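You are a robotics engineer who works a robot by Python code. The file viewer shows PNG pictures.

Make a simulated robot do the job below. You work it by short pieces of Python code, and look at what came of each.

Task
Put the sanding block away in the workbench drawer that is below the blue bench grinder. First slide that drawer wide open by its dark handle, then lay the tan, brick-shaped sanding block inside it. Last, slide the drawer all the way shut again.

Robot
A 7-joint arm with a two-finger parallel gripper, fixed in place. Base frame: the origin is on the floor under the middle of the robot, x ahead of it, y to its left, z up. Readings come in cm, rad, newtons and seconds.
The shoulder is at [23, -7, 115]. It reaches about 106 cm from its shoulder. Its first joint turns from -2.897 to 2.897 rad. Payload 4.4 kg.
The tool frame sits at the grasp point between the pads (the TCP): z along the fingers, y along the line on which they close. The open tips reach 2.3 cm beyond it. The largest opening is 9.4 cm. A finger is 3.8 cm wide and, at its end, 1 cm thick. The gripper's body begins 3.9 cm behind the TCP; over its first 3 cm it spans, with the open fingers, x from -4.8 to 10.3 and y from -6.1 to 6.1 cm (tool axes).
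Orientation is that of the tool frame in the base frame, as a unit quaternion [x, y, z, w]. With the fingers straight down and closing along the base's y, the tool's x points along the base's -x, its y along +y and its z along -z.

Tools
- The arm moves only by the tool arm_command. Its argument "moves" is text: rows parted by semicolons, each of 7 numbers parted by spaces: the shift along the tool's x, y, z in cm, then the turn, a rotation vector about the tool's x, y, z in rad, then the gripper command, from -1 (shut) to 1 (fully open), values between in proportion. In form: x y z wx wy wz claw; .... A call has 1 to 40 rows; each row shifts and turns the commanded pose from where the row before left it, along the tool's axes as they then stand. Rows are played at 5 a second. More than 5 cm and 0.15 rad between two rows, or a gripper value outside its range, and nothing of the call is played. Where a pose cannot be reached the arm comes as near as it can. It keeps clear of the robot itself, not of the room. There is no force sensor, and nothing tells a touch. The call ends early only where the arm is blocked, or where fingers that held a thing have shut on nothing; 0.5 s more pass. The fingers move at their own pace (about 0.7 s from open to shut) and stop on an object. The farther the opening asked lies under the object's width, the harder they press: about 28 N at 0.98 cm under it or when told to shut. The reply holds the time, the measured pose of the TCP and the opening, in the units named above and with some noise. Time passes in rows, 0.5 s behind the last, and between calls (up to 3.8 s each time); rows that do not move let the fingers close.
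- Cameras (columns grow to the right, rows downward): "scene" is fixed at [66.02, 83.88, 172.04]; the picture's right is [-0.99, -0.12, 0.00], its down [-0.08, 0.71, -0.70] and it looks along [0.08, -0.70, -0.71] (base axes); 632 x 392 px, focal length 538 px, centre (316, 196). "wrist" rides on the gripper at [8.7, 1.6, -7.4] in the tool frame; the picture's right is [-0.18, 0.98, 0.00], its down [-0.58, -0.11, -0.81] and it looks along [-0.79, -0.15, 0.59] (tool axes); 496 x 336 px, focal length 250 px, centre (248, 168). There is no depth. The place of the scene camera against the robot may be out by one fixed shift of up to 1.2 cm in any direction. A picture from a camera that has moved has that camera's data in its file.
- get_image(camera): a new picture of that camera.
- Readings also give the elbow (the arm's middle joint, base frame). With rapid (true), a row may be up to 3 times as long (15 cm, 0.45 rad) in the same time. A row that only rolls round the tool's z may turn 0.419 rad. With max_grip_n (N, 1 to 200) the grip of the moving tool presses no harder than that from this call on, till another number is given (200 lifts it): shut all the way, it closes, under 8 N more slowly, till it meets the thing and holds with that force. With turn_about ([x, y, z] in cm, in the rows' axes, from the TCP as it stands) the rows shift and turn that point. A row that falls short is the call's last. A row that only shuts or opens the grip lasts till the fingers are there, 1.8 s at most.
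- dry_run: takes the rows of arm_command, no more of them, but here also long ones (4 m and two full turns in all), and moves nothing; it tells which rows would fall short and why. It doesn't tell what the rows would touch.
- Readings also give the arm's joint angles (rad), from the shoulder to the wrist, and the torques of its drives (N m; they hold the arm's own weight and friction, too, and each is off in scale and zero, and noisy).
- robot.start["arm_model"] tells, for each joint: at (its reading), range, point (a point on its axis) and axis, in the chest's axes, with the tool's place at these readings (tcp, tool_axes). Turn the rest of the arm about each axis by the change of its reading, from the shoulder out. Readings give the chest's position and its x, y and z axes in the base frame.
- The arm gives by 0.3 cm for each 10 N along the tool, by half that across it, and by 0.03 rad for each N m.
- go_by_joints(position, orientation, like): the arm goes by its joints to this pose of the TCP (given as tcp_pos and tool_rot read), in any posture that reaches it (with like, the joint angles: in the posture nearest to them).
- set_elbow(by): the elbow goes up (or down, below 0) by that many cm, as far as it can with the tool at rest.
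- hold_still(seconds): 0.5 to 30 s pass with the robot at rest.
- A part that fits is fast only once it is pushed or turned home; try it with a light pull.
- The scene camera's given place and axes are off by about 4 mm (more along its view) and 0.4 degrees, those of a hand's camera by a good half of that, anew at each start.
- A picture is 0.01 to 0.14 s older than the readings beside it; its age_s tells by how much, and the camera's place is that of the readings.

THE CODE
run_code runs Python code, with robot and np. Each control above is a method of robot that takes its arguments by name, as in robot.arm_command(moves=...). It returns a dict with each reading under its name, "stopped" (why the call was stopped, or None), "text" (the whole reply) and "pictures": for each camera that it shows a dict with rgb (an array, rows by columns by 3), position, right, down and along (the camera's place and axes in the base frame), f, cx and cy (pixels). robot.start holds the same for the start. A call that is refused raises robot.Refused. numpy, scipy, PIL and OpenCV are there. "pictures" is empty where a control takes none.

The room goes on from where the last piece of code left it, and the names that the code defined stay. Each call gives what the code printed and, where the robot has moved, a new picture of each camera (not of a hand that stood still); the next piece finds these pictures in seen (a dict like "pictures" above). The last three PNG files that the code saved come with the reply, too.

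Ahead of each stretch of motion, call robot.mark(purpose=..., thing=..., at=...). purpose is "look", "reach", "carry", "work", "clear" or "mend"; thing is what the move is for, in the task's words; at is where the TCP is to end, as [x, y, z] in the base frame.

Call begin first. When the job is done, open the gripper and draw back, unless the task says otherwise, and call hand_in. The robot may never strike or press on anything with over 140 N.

Request:
begin()

```text
The code runs in /workdir/runs/start0.
t: 0.0
tcp_pos: [44.27, 45.69, 117.59]
tool_rot: [0.0, 1.0, 0.0, -0.001]
finger_gap: 9.37
joint angles: [-1.173, 0.379, 0.023, 1.834, -0.01, 0.93, 1.199]
joint torques: [0.69, -28.99, 2.77, -11.67, 0.2, -0.13, 0.03]
elbow: [31.27, 12.35, 156.76]
chest position: [23.06, 0.05, 114.86]
chest axes: [[1.0, 0.0004, -0.001], [-0.0004, 1.0, -0.0005], [0.001, 0.0005, 1.0]]
at 0 s; pictures: scene, wrist
```

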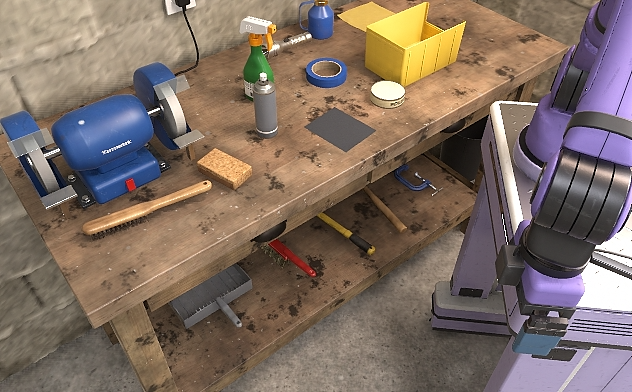

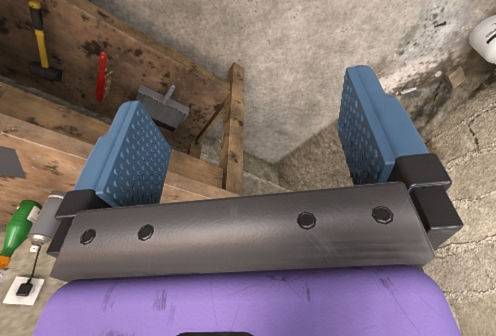

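```python
import cv2, json
from PIL import Image
s=robot.start
print(s.keys())
print(s['text'])
print(s['arm_model'])
for k,p in s['pictures'].items():
    print(k,{a:b for a,b in p.items() if a!='rgb'})
    Image.fromarray(p['rgb']).resize((p['rgb'].shape[1]*3,p['rgb'].shape[0]*3),Image.LANCZOS).save(k+'_0.png')
```

```text
dict_keys(['stopped', 'text', 't', 'tcp_pos', 'tool_rot', 'finger_gap', 'joint angles', 'joint torques', 'elbow', 'chest position', 'chest axes', 'pictures', 'arm_model'])
t: 0.0
tcp_pos: [44.27, 45.69, 117.59]
tool_rot: [0.0, 1.0, 0.0, -0.001]
finger_gap: 9.37
joint angles: [-1.173, 0.379, 0.023, 1.834, -0.01, 0.93, 1.199]
joint torques: [0.69, -28.99, 2.77, -11.67, 0.2, -0.13, 0.03]
elbow: [31.27, 12.35, 156.76]
chest position: [23.06, 0.05, 114.86]
chest axes: [[1.0, 0.0004, -0.001], [-0.0004, 1.0, -0.0005], [0.001, 0.0005, 1.0]]
{'at': [-1.17234, 0.37804, 0.02251, 1.83434, -0.0103, 0.92939, 1.19904], 'range': [[-2.86234, 2.86234], [-1.46608, 2.05949], [-2.56563, 2.56563], [0.03491, 2.56563], [-2.86234, 2.86234], [-2.00713, 2.00713], [-3.00197, 3.00197]], 'point': [[-0.1, -7.05, -15.95], [-0.12, -7.06, 0.05], [1.87, -2.31, 13.06], [7.94, 12.4, 41.87], [12.74, 24.6, 37.32], [20.94, 45.61, 20.51], [20.95, 45.61, 13.51]], 'axis': [[0.001, 0.0005, -1.0], [-0.9216, 0.3881, -0.0007], [0.1423, 0.3396, 0.9297], [-0.9295, 0.3686, 0.0076], [0.2914, 0.747, -0.5976], [-0.9318, 0.3629, -0.0007], [0.001, 0.0006, -1.0]], 'slides': [False, False, False, False, False, False, False], 'tcp': [20.96, 45.62, 2.81], 'tool_axes': [[-1.0, -0.0003, -0.001], [-0.0003, 1.0, 0.0006], [0.001, 0.0006, -1.0]]}
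scene {'position': array([ 66.02,  83.88, 172.04]), 'right': array([-0.993 , -0.1184,  0.    ]), 'down': array([-0.0842,  0.7059, -0.7032]), 'along': array([ 0.0833, -0.6983, -0.7109]), 'f': 538.5, 'cx': 316.0, 'cy': 196.0, 'age_s': 0.11}
wrist {'position': array([ 35.39,  47.48, 125.02]), 'right': array([0.1829, 0.9831, 0.0012]), 'down': array([ 0.5813, -0.1091,  0.8062]), 'along': array([ 0.7928, -0.1468, -0.5916]), 'f': 250.2, 'cx': 248.0, 'cy': 168.0, 'age_s': 0.027}
at 0 s; pictures: scene_0.png, wrist_0.png
```

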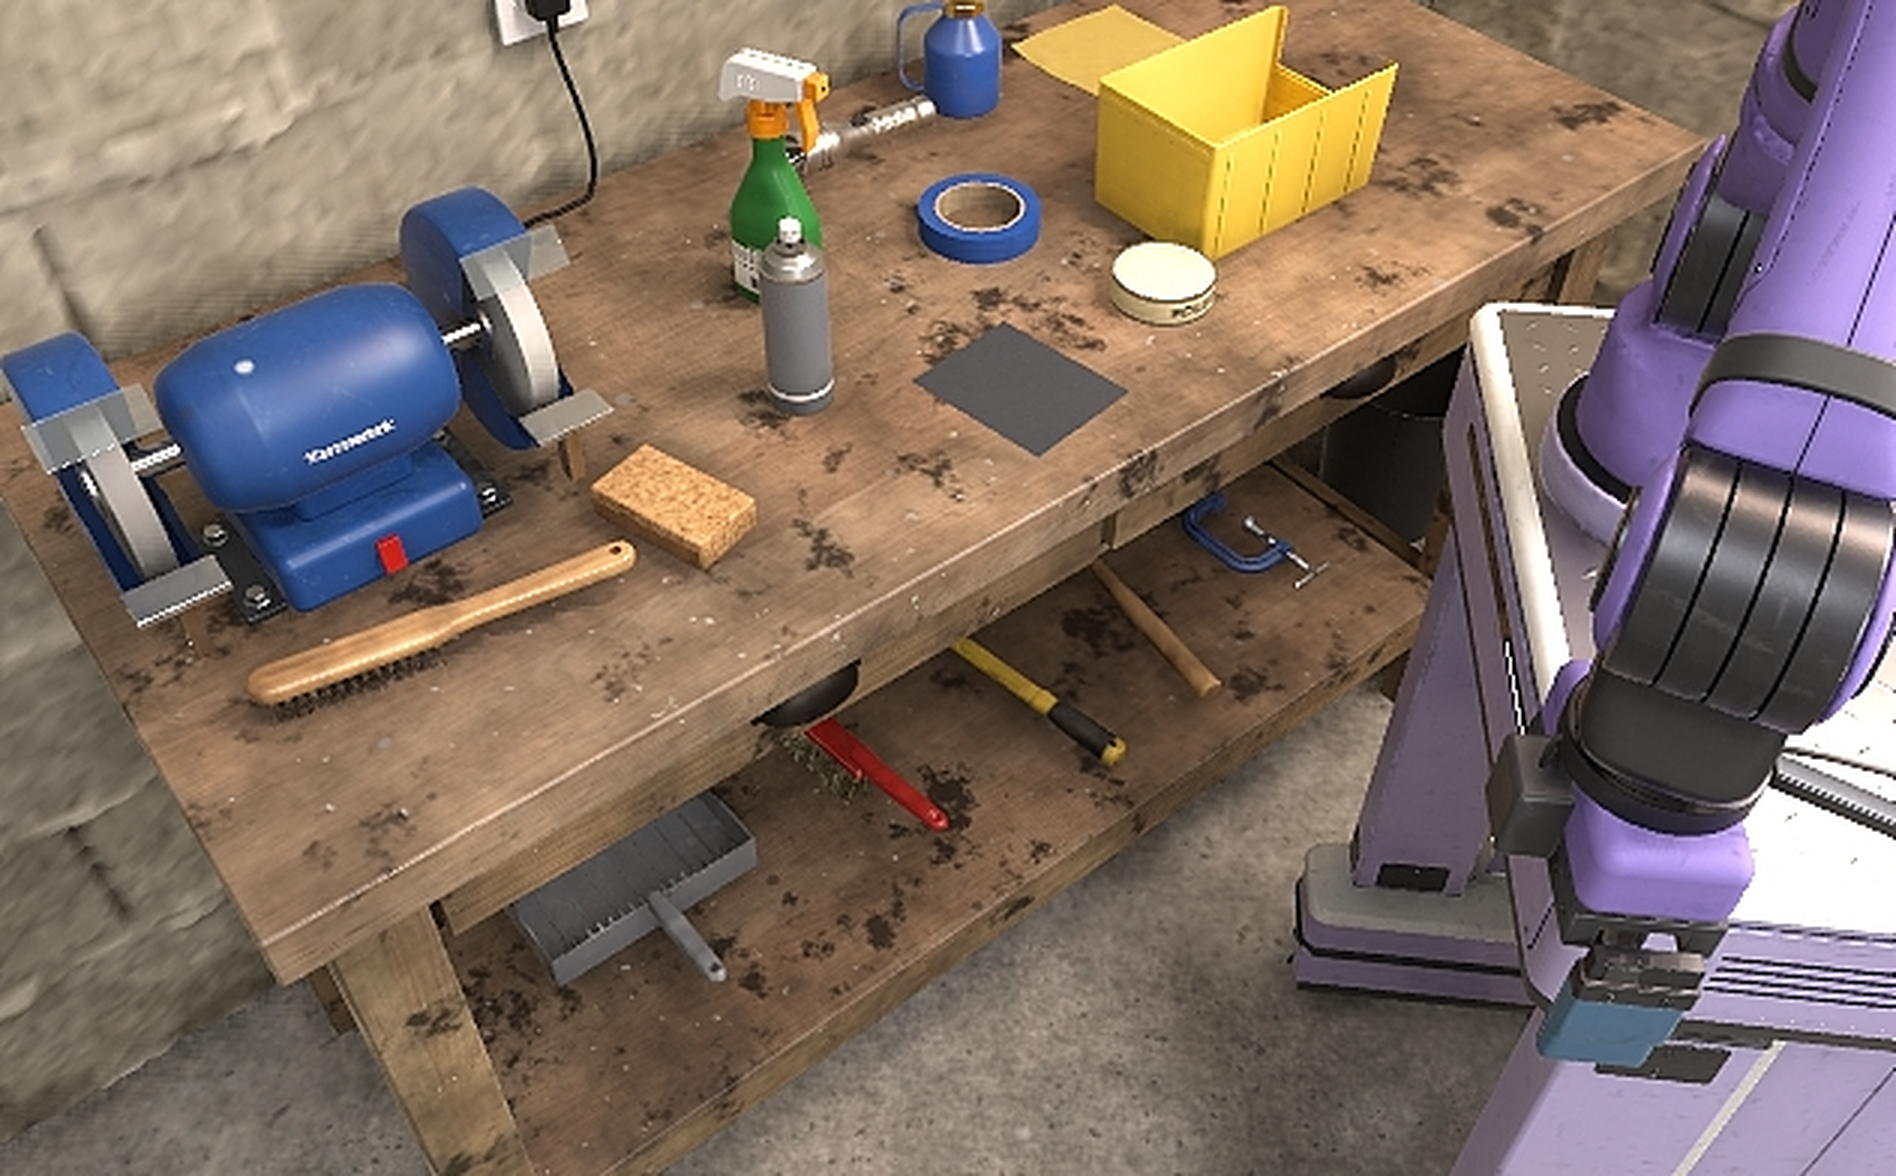

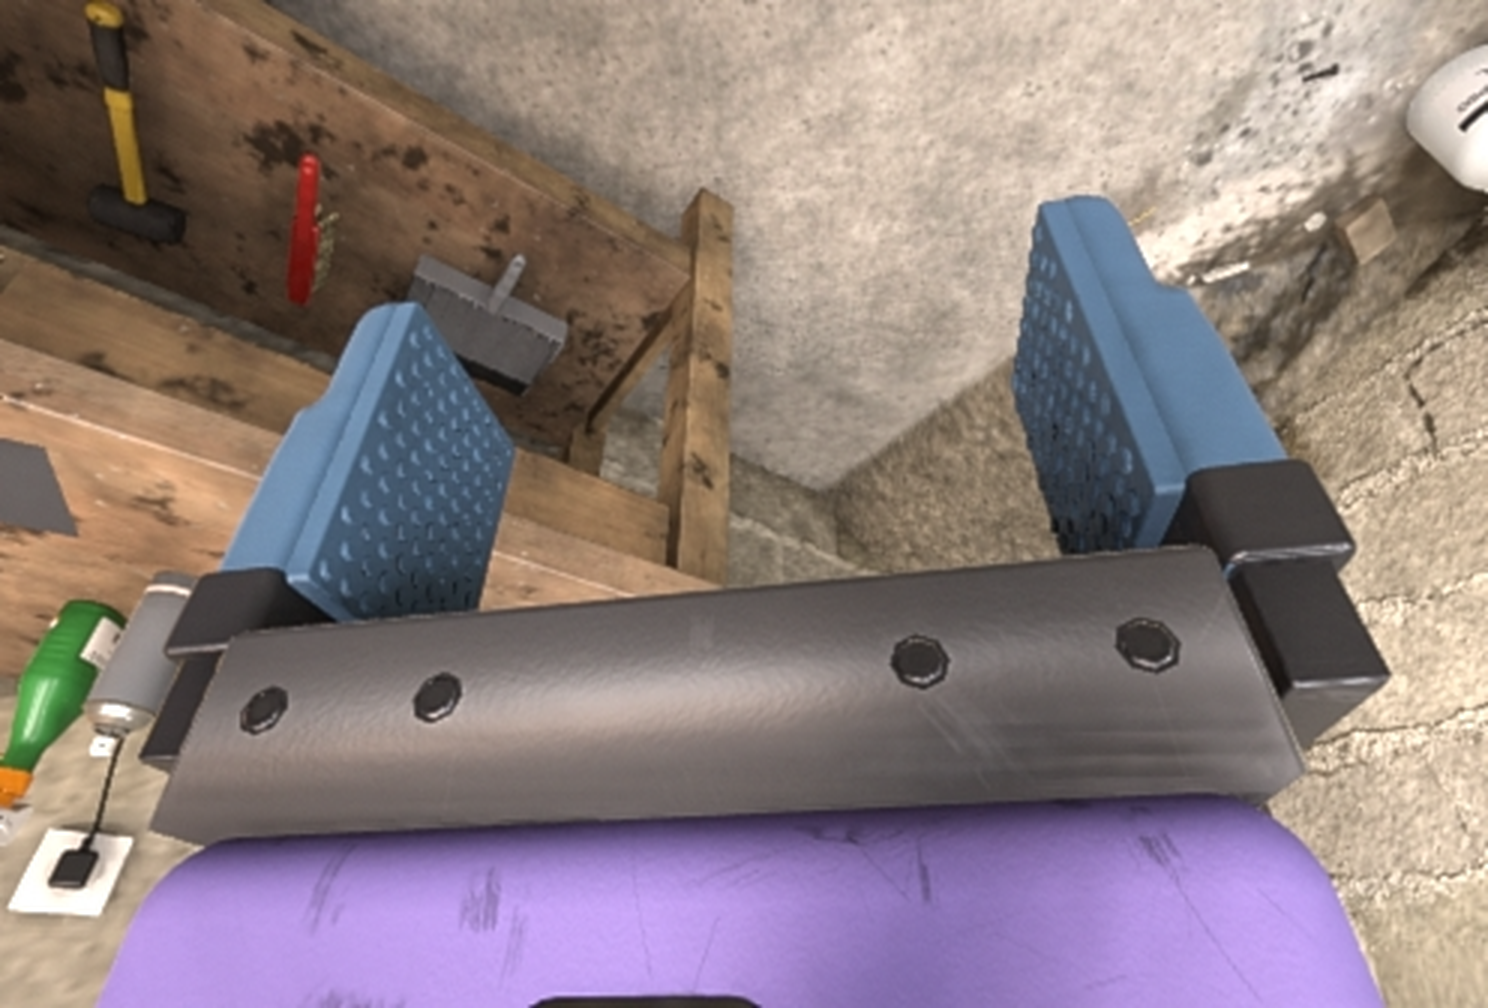

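```python
from scipy.spatial.transform import Rotation as Rot
def avgpic(cam,n=6):
    ps=[robot.get_image(camera=cam)['pictures'][cam] for i in range(n)]
    p=dict(ps[-1]); p['rgb']=np.mean([q['rgb'].astype(float) for q in ps],0).round().astype(np.uint8)
    for k in ['position','right','down','along']:
        p[k]=np.mean([q[k] for q in ps],0)
    return p
def crop(p,x0,y0,x1,y1,sc,name,gamma=1.0,grid=10):
    im=p['rgb'][y0:y1,x0:x1].astype(float)/255
    im=(im**gamma*255).astype(np.uint8)
    im=cv2.resize(im,None,fx=sc,fy=sc,interpolation=cv2.INTER_CUBIC).copy()
    if grid:
        for x in range((x0//grid+1)*grid,x1,grid):
            X=int((x-x0)*sc); cv2.line(im,(X,0),(X,8),(255,255,0),1); cv2.putText(im,str(x),(X-12,20),0,0.4,(255,255,0),1)
        for y in range((y0//grid+1)*grid,y1,grid):
            Y=int((y-y0)*sc); cv2.line(im,(0,Y),(8,Y),(255,255,0),1); cv2.putText(im,str(y),(10,Y+4),0,0.4,(255,255,0),1)
    Image.fromarray(im).save(name)
def ray(p,u,v):
    d=np.array(p['along'])+(u-p['cx'])/p['f']*np.array(p['right'])+(v-p['cy'])/p['f']*np.array(p['down'])
    return np.array(p['position'],float),d/np.linalg.norm(d)
def onz(p,u,v,z):
    o,d=ray(p,u,v); return o+d*(z-o[2])/d[2]
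def proj(p,X):
    d=np.array(X,float)-p['position']; z=d@p['along']
    return np.stack([p['cx']+p['f']*(d@p['right'])/z,p['cy']+p['f']*(d@p['down'])/z],-1)
def tri(*obs):
    A=np.zeros((3,3));b=np.zeros(3);rs=[]
    for p,u,v in obs:
        o,d=ray(p,u,v);M=np.eye(3)-np.outer(d,d);A+=M;b+=M@o;rs.append((o,M))
    X=np.linalg.solve(A,b); return X,[round(float(np.linalg.norm(M@(X-o))),2) for o,M in rs]
np.set_printoptions(precision=3,suppress=True)
S0=avgpic('scene');W0=avgpic('wrist')
crop(S0,220,190,320,270,12,'a.png',0.6)
crop(W0,0,60,260,240,6,'b.png',0.8)
crop(S0,400,90,520,170,10,'c.png',0.6)
```

```text
at 0 s; pictures: a.png, b.png, c.png
```

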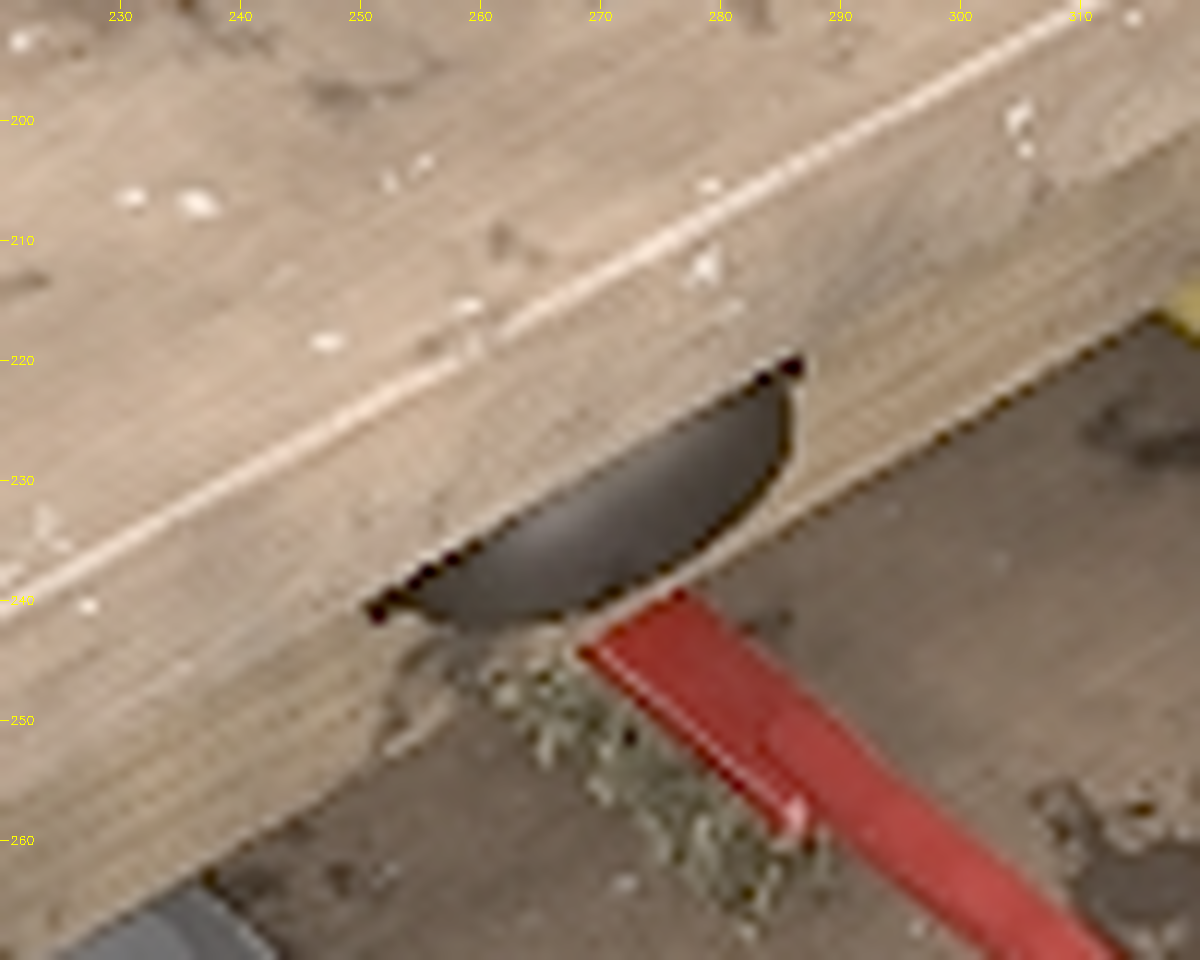

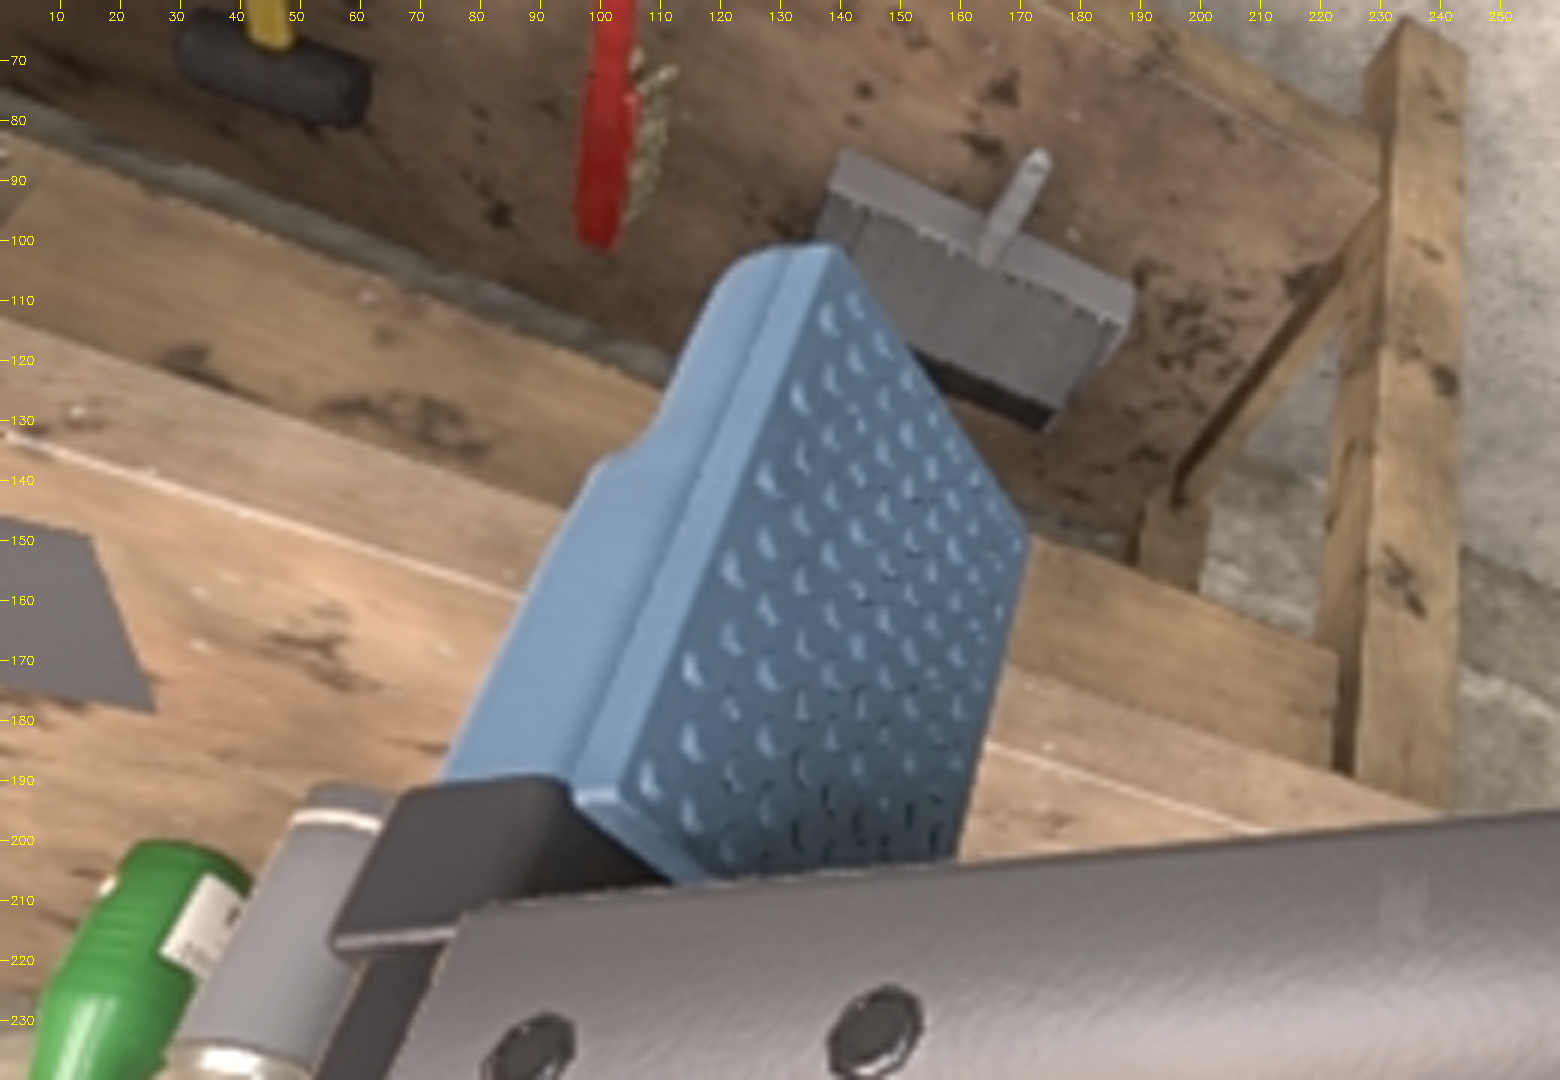

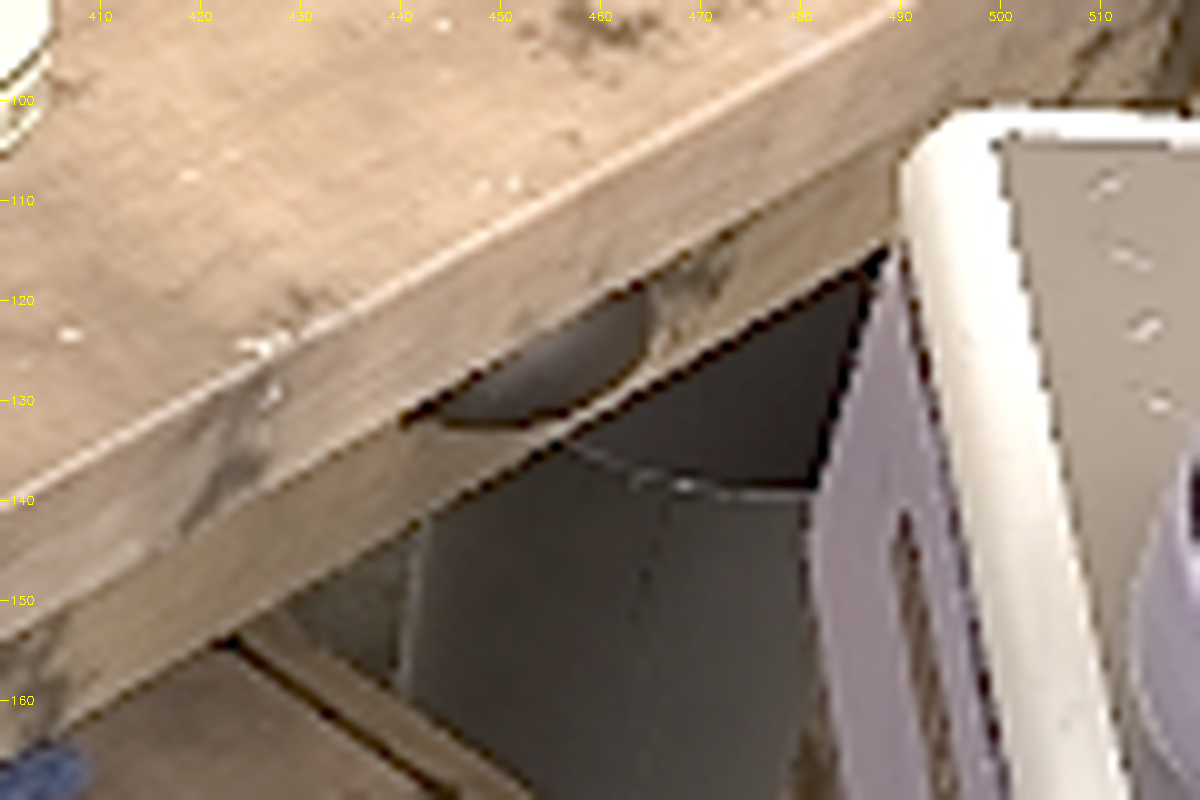

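```python
crop(S0,70,260,190,350,11,'a.png',0.7)
crop(S0,290,95,420,205,9,'b.png',0.7)
crop(S0,170,125,280,210,12,'c.png',0.9)
```

```text
at 0 s; pictures: a.png, b.png, c.png
```

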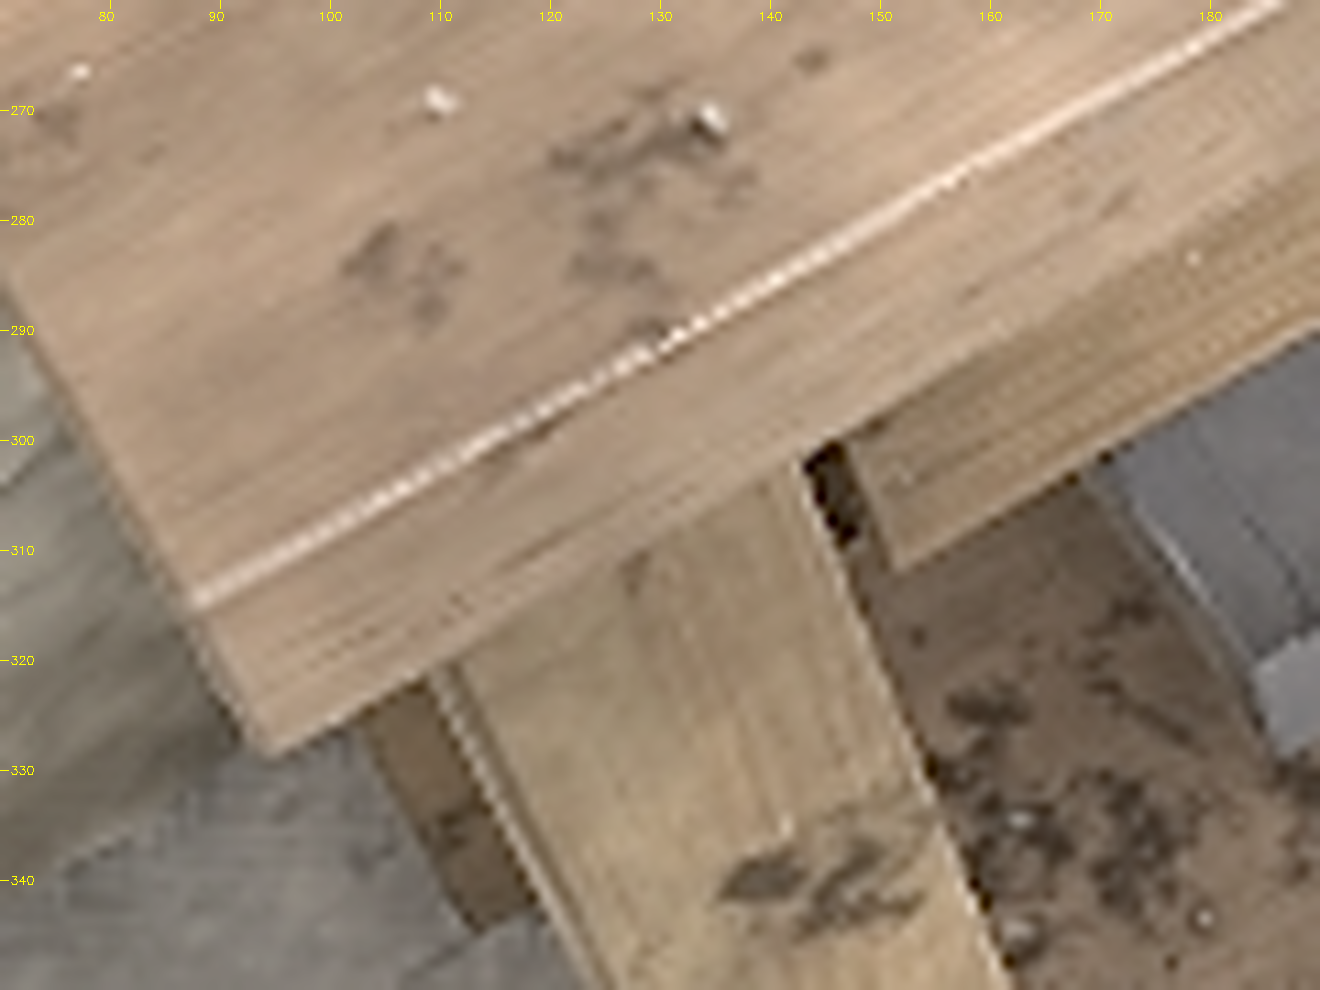

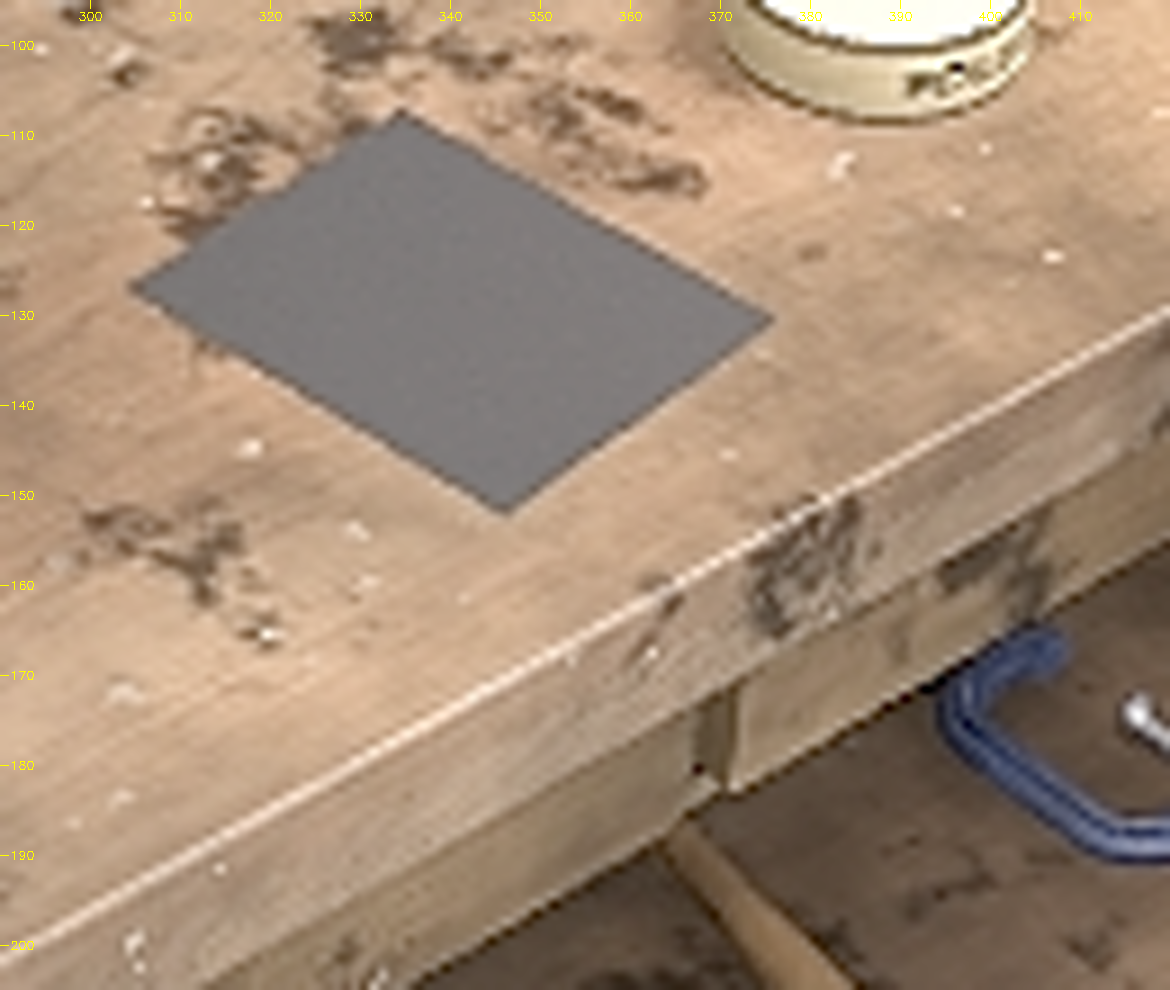

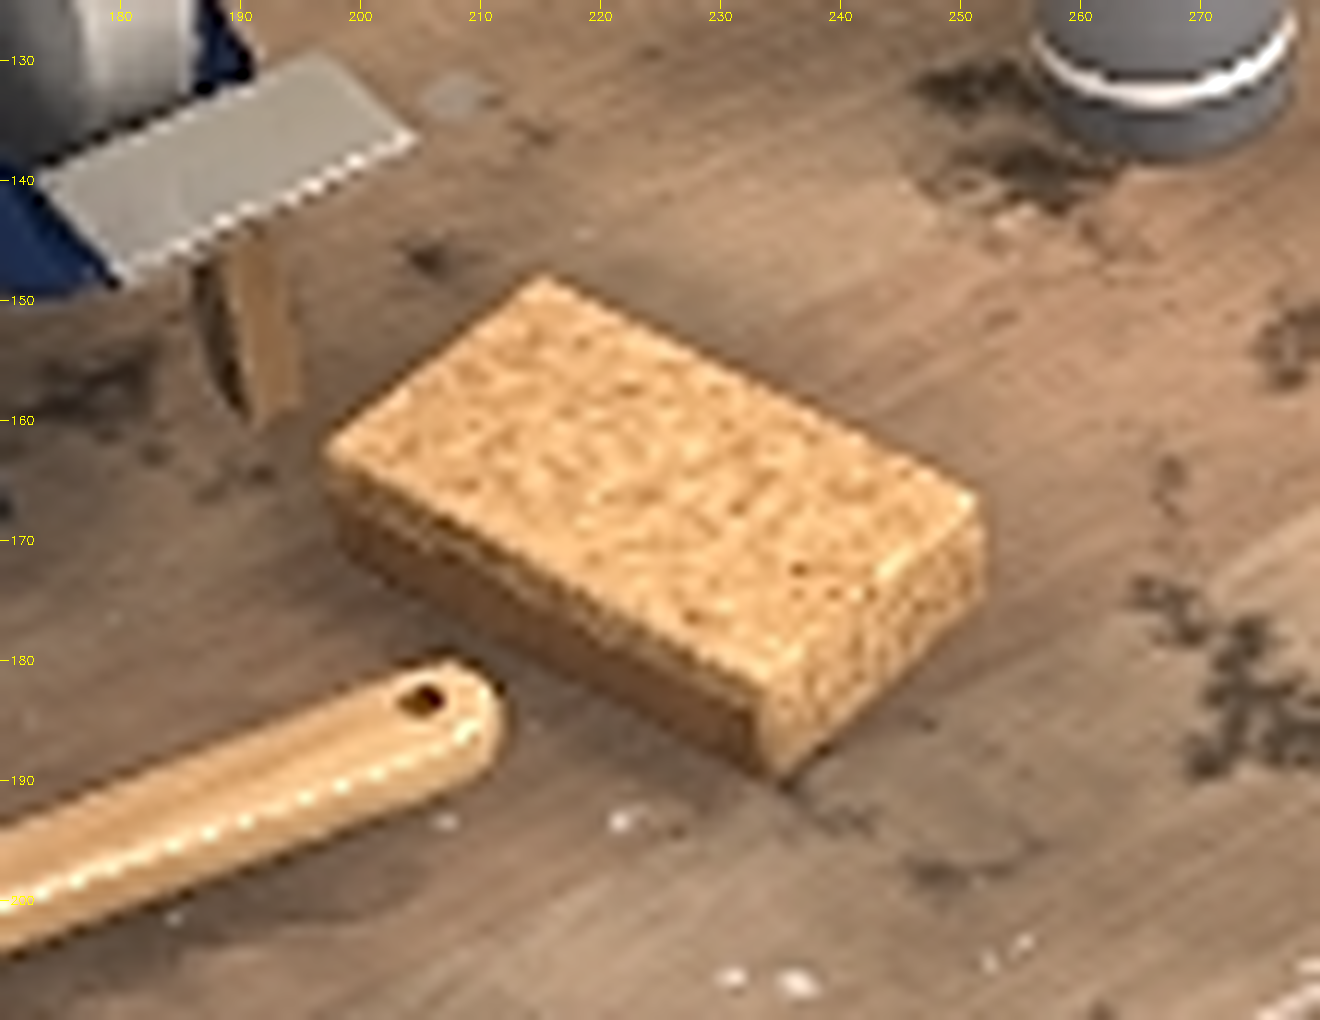

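```python
print(tri((S0,304.2,126.8),(W0,26.2,178.7)))
print(tri((S0,346.2,152.4),(W0,15,149)))
print('drawer L',tri((S0,151.5,312),(W0,222.7,168.3)))
print('drawer R',tri((S0,367,184.7),(W0,8,86)))
print('spot',tri((S0,319.5,165.5),(W0,33.3,158.5)), tri((S0,303.6,172),(W0,74.3,168)),tri((S0,329.5,153.8),(W0,33.3,167.5)),tri((S0,331,159.6),(W0,33.3,158.5)))
print('red tip',tri((S0,314,274),(W0,103,53)))
print('leg stain',tri((S0,145,340),(W0,234,157)))
for z in [88,90,92]:
    print(z,[onz(S0,u,v,z) for u,v in [(87.3,314.7),(311,190.5),(568,46.5),(197,162.5),(215,147.5),(252,166),(234,181.5)]])
```

```text
(array([ 82.284, -25.924,  85.168]), [0.19, 0.19])
(array([ 70.648, -17.019,  85.216]), [0.19, 0.19])
drawer L (array([110.025,  23.313,  68.519]), [0.58, 0.58])
drawer R (array([ 64.774, -25.678,  66.12 ]), [0.47, 0.47])
spot (array([ 76.421, -16.508,  82.877]), [1.58, 1.58]) (array([80.067, -8.431, 85.398]), [0.27, 0.27]) (array([ 74.225, -12.807,  88.559]), [0.26, 0.26]) (array([ 73.907, -14.023,  85.788]), [0.33, 0.33])
red tip (array([ 79.455, -23.069,  24.622]), [0.88, 0.88])
leg stain (array([111.575,  27.107,  62.411]), [0.71, 0.71])
88 [array([113.234,  36.089,  88.   ]), array([77.172, -0.243, 88.   ]), array([  7.674, -70.89 ,  88.   ]), array([104.815,  -6.319,  88.   ]), array([101.985, -12.113,  88.   ]), array([91.794, -6.644, 88.   ]), array([94.777, -1.048, 88.   ])]
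90 [array([112.11 ,  37.226,  90.   ]), array([76.906,  1.759, 90.   ]), array([  9.063, -67.207,  90.   ]), array([103.892,  -4.173,  90.   ]), array([101.129,  -9.829,  90.   ]), array([91.18, -4.49, 90.  ]), array([94.092,  0.973, 90.   ])]
92 [array([110.987,  38.363,  92.   ]), array([76.641,  3.761, 92.   ]), array([ 10.451, -63.524,  92.   ]), array([102.969,  -2.026,  92.   ]), array([100.273,  -7.544,  92.   ]), array([90.567, -2.336, 92.   ]), array([93.408,  2.994, 92.   ])]
at 0 s; pictures: none, as the robot has not moved
```

```python
ZT=85.2
A=onz(S0,87.3,314.7,ZT);B=onz(S0,568,46.5,ZT)
e=(A-B)/np.linalg.norm(A-B); n=np.array([-e[1],e[0],0]); up=np.array([0,0,1.])
O=A.copy();O[2]=0
print(A,B,e,n,np.linalg.norm(A-B))
def tb(X): X=np.array(X)-O; return np.array([X@e,X@n,X[2]])
def fb(a,b,c): return O+a*e+b*n+c*up
def onn(p,u,v,b):
    o,d=ray(p,u,v); return o+d*(b-(o-O)@n)/(d@n)
print('top lower edge',tb(onn(S0,94.5,329,0)))
print('drawer L',tb([110.025,23.313,68.519]),'R',tb([64.774,-25.678,66.12]))
for b in [-2,-3,-4,-5,-6]:
    print(b,'L',tb(onn(S0,151.5,312,b)),tb(onn(W0,222.7,168.3,b)),'R',tb(onn(S0,367,184.7,b)),tb(onn(W0,8,86,b)),'h',tb(onn(S0,251,242,b)),tb(onn(S0,287,221.5,b)))
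print('wrist edge',tb(onz(W0,0,132.5,ZT)),tb(onz(W0,85,160,ZT)),tb(onz(W0,210,198.5,ZT)))
print('shoulder',tb([23,-7,115]),'tcp',tb(s['tcp_pos']),'cam',tb(S0['position']))
for z in [88,88.5]:
    print([tb(onz(S0,u,v,z)) for u,v in [(197,162.5),(215,147.5),(252,166),(234,181.5)]])
print([tb(onz(S0,u,v,ZT)) for u,v in [(199,171.5),(235,190.5),(252.3,174)]])
crop(S0,400,80,632,392,4,'a.png',0.9,20)
```

```text
[114.807  34.496  85.2  ] [  5.73  -76.047  85.2  ] [0.702 0.712 0.   ] [-0.712  0.702  0.   ] 155.2981716645279
top lower edge [ 0.106 -0.    80.265]
drawer L [-11.319  -4.451  68.519] R [-77.974  -6.651  66.12 ]
-2 L [-11.111  -2.     72.8  ] [-12.093  -2.     69.873] R [-73.304  -2.     73.079] [-75.724  -2.     69.499] h [-36.989  -2.     76.714] [-47.249  -2.     76.632]
-3 L [-11.279  -3.     71.41 ] [-11.584  -3.     69.058] R [-74.343  -3.     71.693] [-76.156  -3.     68.678] h [-37.52  -3.    75.38] [-47.923  -3.     75.296]
-4 L [-11.447  -4.     70.021] [-11.074  -4.     68.242] R [-75.382  -4.     70.308] [-76.587  -4.     67.858] h [-38.05   -4.     74.045] [-48.597  -4.     73.96 ]
-5 L [-11.615  -5.     68.631] [-10.565  -5.     67.427] R [-76.421  -5.     68.922] [-77.019  -5.     67.037] h [-38.58  -5.    72.71] [-49.271  -5.     72.624]
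-6 L [-11.783  -6.     67.241] [-10.056  -6.     66.612] R [-77.46   -6.     67.536] [-77.45   -6.     66.216] h [-39.111  -6.     71.375] [-49.945  -6.     71.288]
wrist edge [-69.936   0.713  85.2  ] [-52.839   0.151  85.2  ] [-16.937   0.105  85.2  ]
shoulder [-94.02   36.203 115.   ] tcp [-41.575  58.071 117.59 ] cam [  0.886  69.413 172.04 ]
[array([-36.071, -21.555,  88.   ]), array([-42.183, -23.611,  88.   ]), array([-45.448, -12.515,  88.   ]), array([-39.37 , -10.708,  88.   ])]
[array([-35.851, -21.014,  88.5  ]), array([-41.926, -23.057,  88.5  ]), array([-45.173, -12.028,  88.5  ]), array([-39.13 , -10.231,  88.5  ])]
[array([-36.065, -21.475,  85.2  ]), array([-39.281, -10.706,  85.2  ]), array([-45.476, -12.853,  85.2  ])]
at 0 s; pictures: a.png
```

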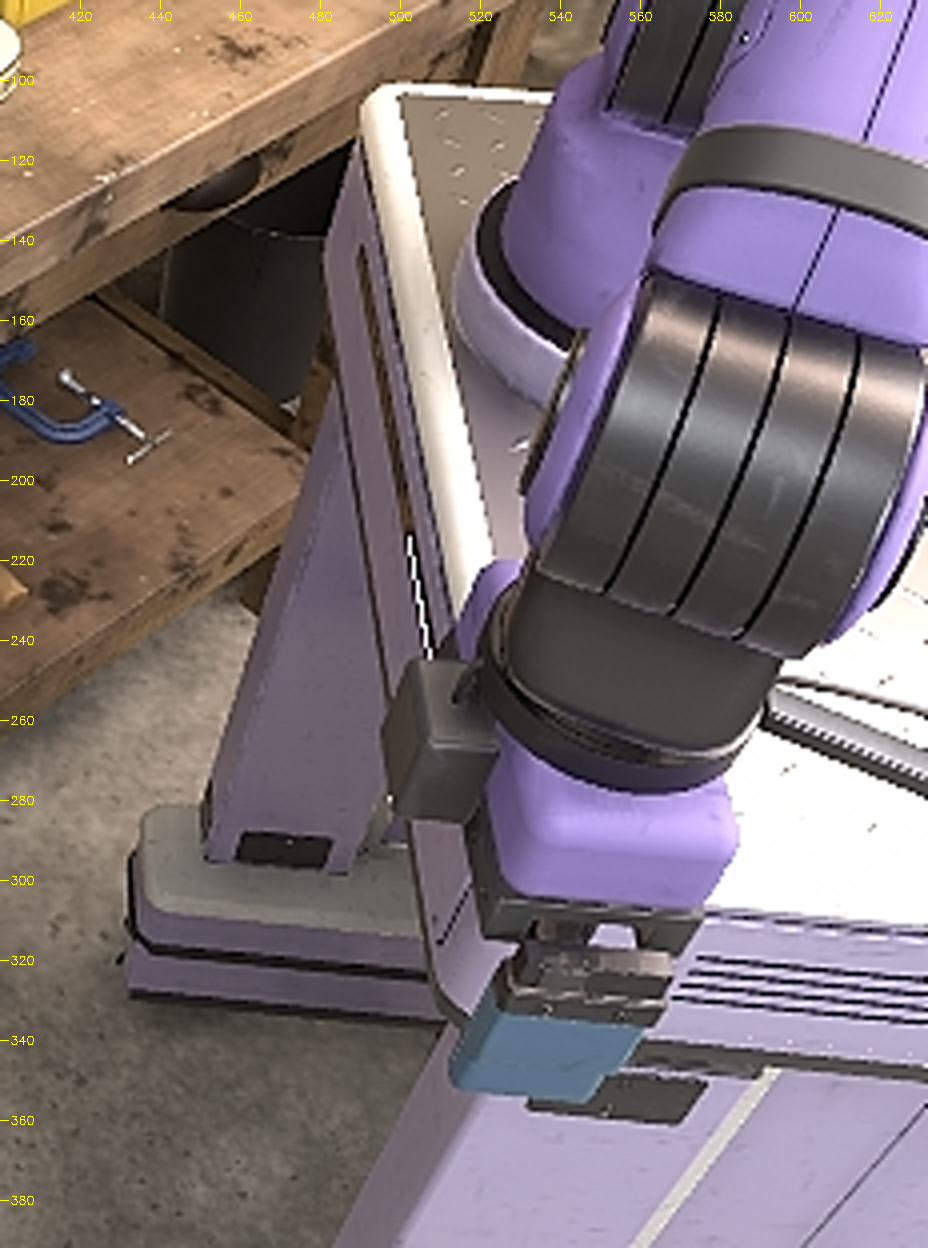

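```python
from scipy.spatial.transform import Slerp
def Rxz(x,z):
    z=np.array(z,float);z/=np.linalg.norm(z);x=np.array(x,float);x=x-z*(x@z);x/=np.linalg.norm(x)
    return Rot.from_matrix(np.stack([x,np.cross(z,x),z],1))
cmd={'p':np.array(s['tcp_pos'],float),'R':Rot.from_quat(s['tool_rot']),'g':1.0}
def gv(gap): return float(np.clip(gap/9.4*2-1,-1,1))
def rows_from(poses,start=None):
    st=start or cmd
    p,R=st['p'],st['R'];out=[]
    for P,Q,g in poses:
        d=R.inv().apply(P-p);w=(R.inv()*Q).as_rotvec()
        out.append(list(d)+list(w)+[g]);p,R=P,Q
    return np.array(out)
def txt(rows): return '; '.join(' '.join('%.4f'%v for v in r) for r in rows)
def bez(ctrl,t):
    c=[np.array(x,float) for x in ctrl]
    while len(c)>1: c=[a*(1-t)+b*t for a,b in zip(c[:-1],c[1:])]
    return c[0]
def ease(t): return t*t*(3-2*t)
def path(ctrl,R1,g1,start=None,vmax=4.2,wmax=0.13,rr=(0,1),gr=(0,1),nmin=2):
    st=start or cmd
    sl=Slerp([0,1],Rot.concatenate([st['R'],R1]))
    for N in range(nmin,200):
        ps=[]
        for i in range(1,N+1):
            t=0.75*ease(i/N)+0.25*i/N
            tr=float(np.clip((t-rr[0])/(rr[1]-rr[0]),0,1)); tg=float(np.clip((t-gr[0])/(gr[1]-gr[0]),0,1))
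            ps.append((bez([st['p']]+list(ctrl),t),sl(tr),st['g']+(g1-st['g'])*tg))
        r=rows_from(ps,st)
        if np.linalg.norm(r[:,:3],axis=1).max()<=vmax and np.linalg.norm(r[:,3:6],axis=1).max()<=wmax: return ps
def endof(ps): return {'p':ps[-1][0],'R':ps[-1][1],'g':ps[-1][2]}
log=[]
def go(ps,**kw):
    r=robot.arm_command(moves=txt(rows_from(ps)),**kw)
    cmd.update(endof(ps)); log.append(r)
    print(r['text']); print('bench',tb(r['tcp_pos']),'cmd',tb(cmd['p']),'rot err',(cmd['R'].inv()*Rot.from_quat(r['tool_rot'])).as_rotvec())
    return r
def dry(ps,step=1):
    q=ps[step-1::step]
    if len(ps)%step: q=q+[ps[-1]]
    r=robot.dry_run(moves=txt(rows_from(q))); print(r['text']); return r
RH=Rxz(-e,-n)
p1=path([fb(-44,30,80),fb(-44,7,74)],RH,gv(8),rr=(0,0.95))
print(len(p1)); r=dry(p1); print(r.keys())
p2=path([fb(-44,-2.5,74)],RH,0,endof(p1)); p3=path([fb(-44,36,74)],RH,0,endof(p2))
r=dry(p1+p2+p3,2)
for z in [90,95,99]: print(z,onz(S0,492,101,z),onz(S0,520,290,z),onz(S0,630,311,z))
```

```text
24
every row is in reach
dict_keys(['stopped', 'text', 'every row is in reach', 'pictures'])
every row is in reach
90 [ 34.371 -36.561  90.   ] [35.751 22.872 90.   ] [17.076 25.133 90.   ]
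95 [ 36.3  -29.22  95.  ] [37.596 26.59  95.   ] [20.059 28.714 95.   ]
99 [ 37.843 -23.348  99.   ] [39.072 29.565 99.   ] [22.446 31.578 99.   ]
at 0 s; pictures: scene, wrist
```

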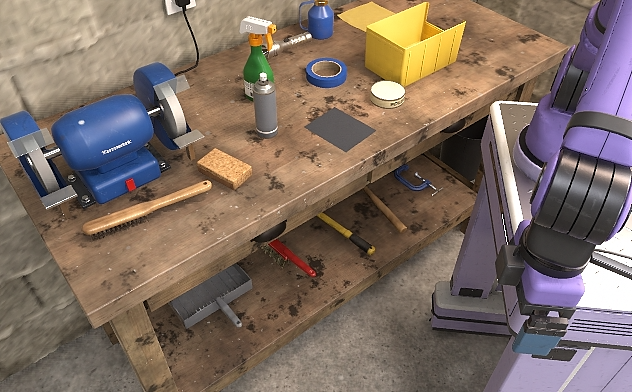

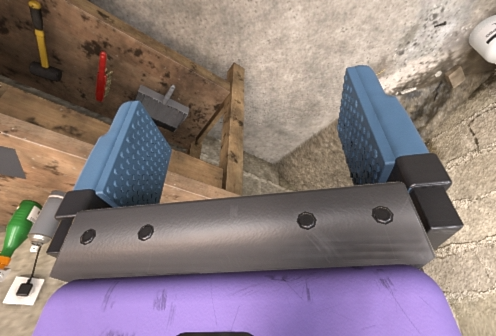

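```python
tgt=fb(-44,6,74)
p1=path([fb(-44,28,80),tgt],RH,gv(7),rr=(0,0.95))
robot.mark(purpose='reach',thing='dark handle of the drawer below the bench grinder',at=[float(v) for v in tgt])
r=go(p1)
W1=avgpic('wrist');S1=avgpic('scene')
crop(W1,0,0,496,336,3,'a.png',0.8,20)
```

```text
t: 5.9
tcp_pos: [79.58, 7.58, 74.18]
tool_rot: [0.273, -0.651, 0.652, -0.276]
finger_gap: 7.06
joint angles: [-1.223, 1.756, -0.777, 1.663, -1.051, 0.757, 1.449]
joint torques: [0.89, -34.73, -7.37, 1.89, 0.07, 1.02, 0.06]
elbow: [41.12, 34.42, 103.61]
joints allow a turn about the tool's z of: [0.698, -4.538]
chest position: [23.08, 0.05, 114.85]
chest axes: [[1.0, 0.0, -0.0012], [0.0, 1.0, -0.0006], [0.0012, 0.0006, 1.0]]
bench [-43.902   6.17   74.18 ] cmd [-44.   6.  74.] rot err [ 0.003 -0.005  0.003]
at 6 s; pictures: scene, wrist, a.png
```

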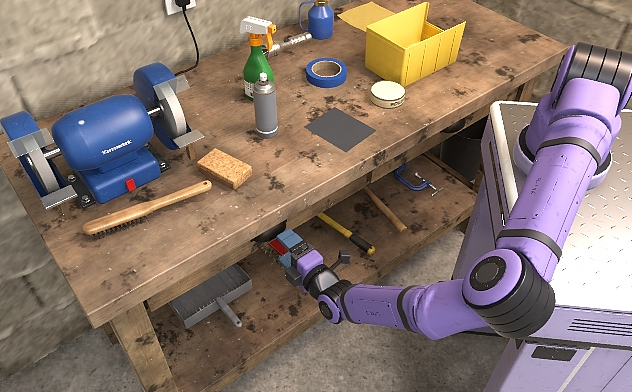

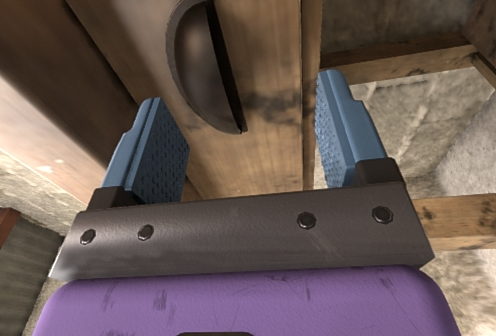

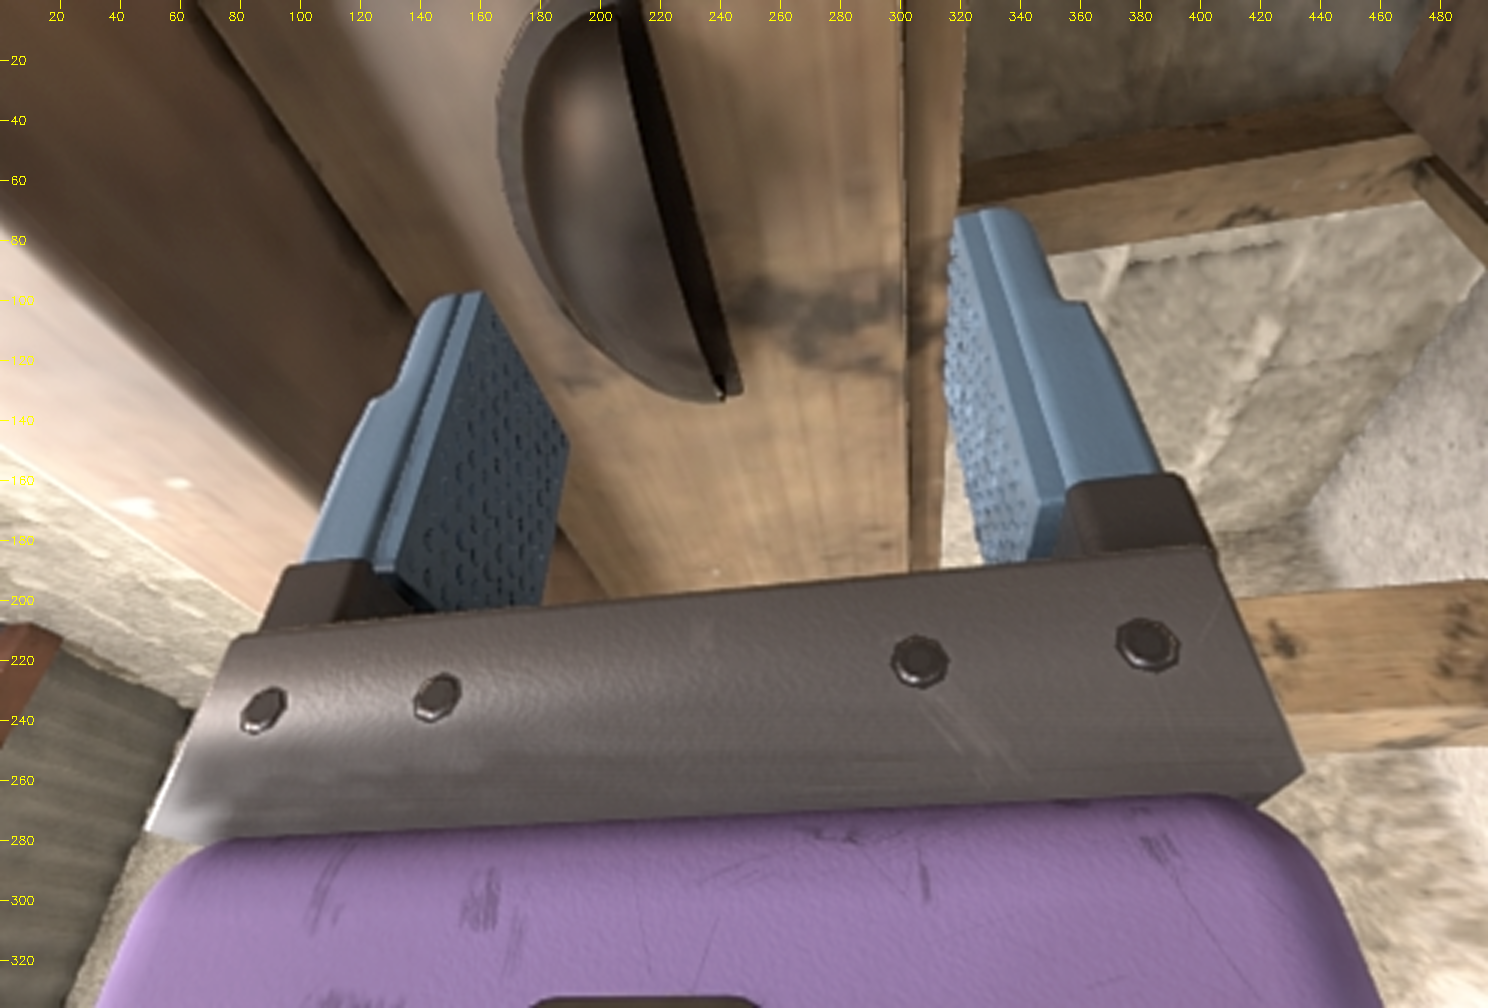

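```python
crop(W1,150,0,330,150,8,'a.png',0.55,10)
crop(S1,240,205,360,305,11,'b.png',0.7,10)
print(tb(W1['position']))
X,res=tri((S0,251,242),(W1,247.5,131));print('flange L',tb(X),res)
for b in [-3,-3.5,-4,-4.5,-5]:
    print(b,'L',tb(onn(W1,247.5,131,b)),'R',tb(onn(W1,212.5,0,b)),'top',tb(onn(W1,170,65,b)),'drawer bottom',tb(onn(W1,300.5,5,b)),tb(onn(W1,302.7,185,b)),'drawer top',tb(onn(W1,70,5,b)),tb(onn(W1,203,198,b)))
```

```text
[-52.777  13.427  72.37 ]
flange L [-37.17   -2.534  75.631] [0.29, 0.29]
-3 L [-36.383  -3.     75.571] R [-47.292  -3.     75.534] top [-43.929  -3.     79.738] drawer bottom [-46.071  -3.     70.525] [-25.93   -3.     70.684] drawer top [-48.616  -3.     83.857] [-25.113  -3.     83.791]
-3.5 L [-35.884  -3.5    75.668] R [-47.125  -3.5    75.631] top [-43.659  -3.5    79.963] drawer bottom [-45.867  -3.5    70.469] [-25.113  -3.5    70.633] drawer top [-48.489  -3.5    84.207] [-24.271  -3.5    84.138]
-4 L [-35.385  -4.     75.766] R [-46.958  -4.     75.727] top [-43.39   -4.     80.187] drawer bottom [-45.663  -4.     70.413] [-24.296  -4.     70.582] drawer top [-48.362  -4.     84.556] [-23.429  -4.     84.486]
-4.5 L [-34.886  -4.5    75.863] R [-46.791  -4.5    75.823] top [-43.121  -4.5    80.411] drawer bottom [-45.459  -4.5    70.357] [-23.479  -4.5    70.53 ] drawer top [-48.236  -4.5    84.906] [-22.587  -4.5    84.834]
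-5 L [-34.387  -5.     75.961] R [-46.624  -5.     75.919] top [-42.851  -5.     80.636] drawer bottom [-45.255  -5.     70.301] [-22.662  -5.     70.479] drawer top [-48.109  -5.     85.255] [-21.745  -5.     85.181]
at 6 s; pictures: a.png, b.png
```

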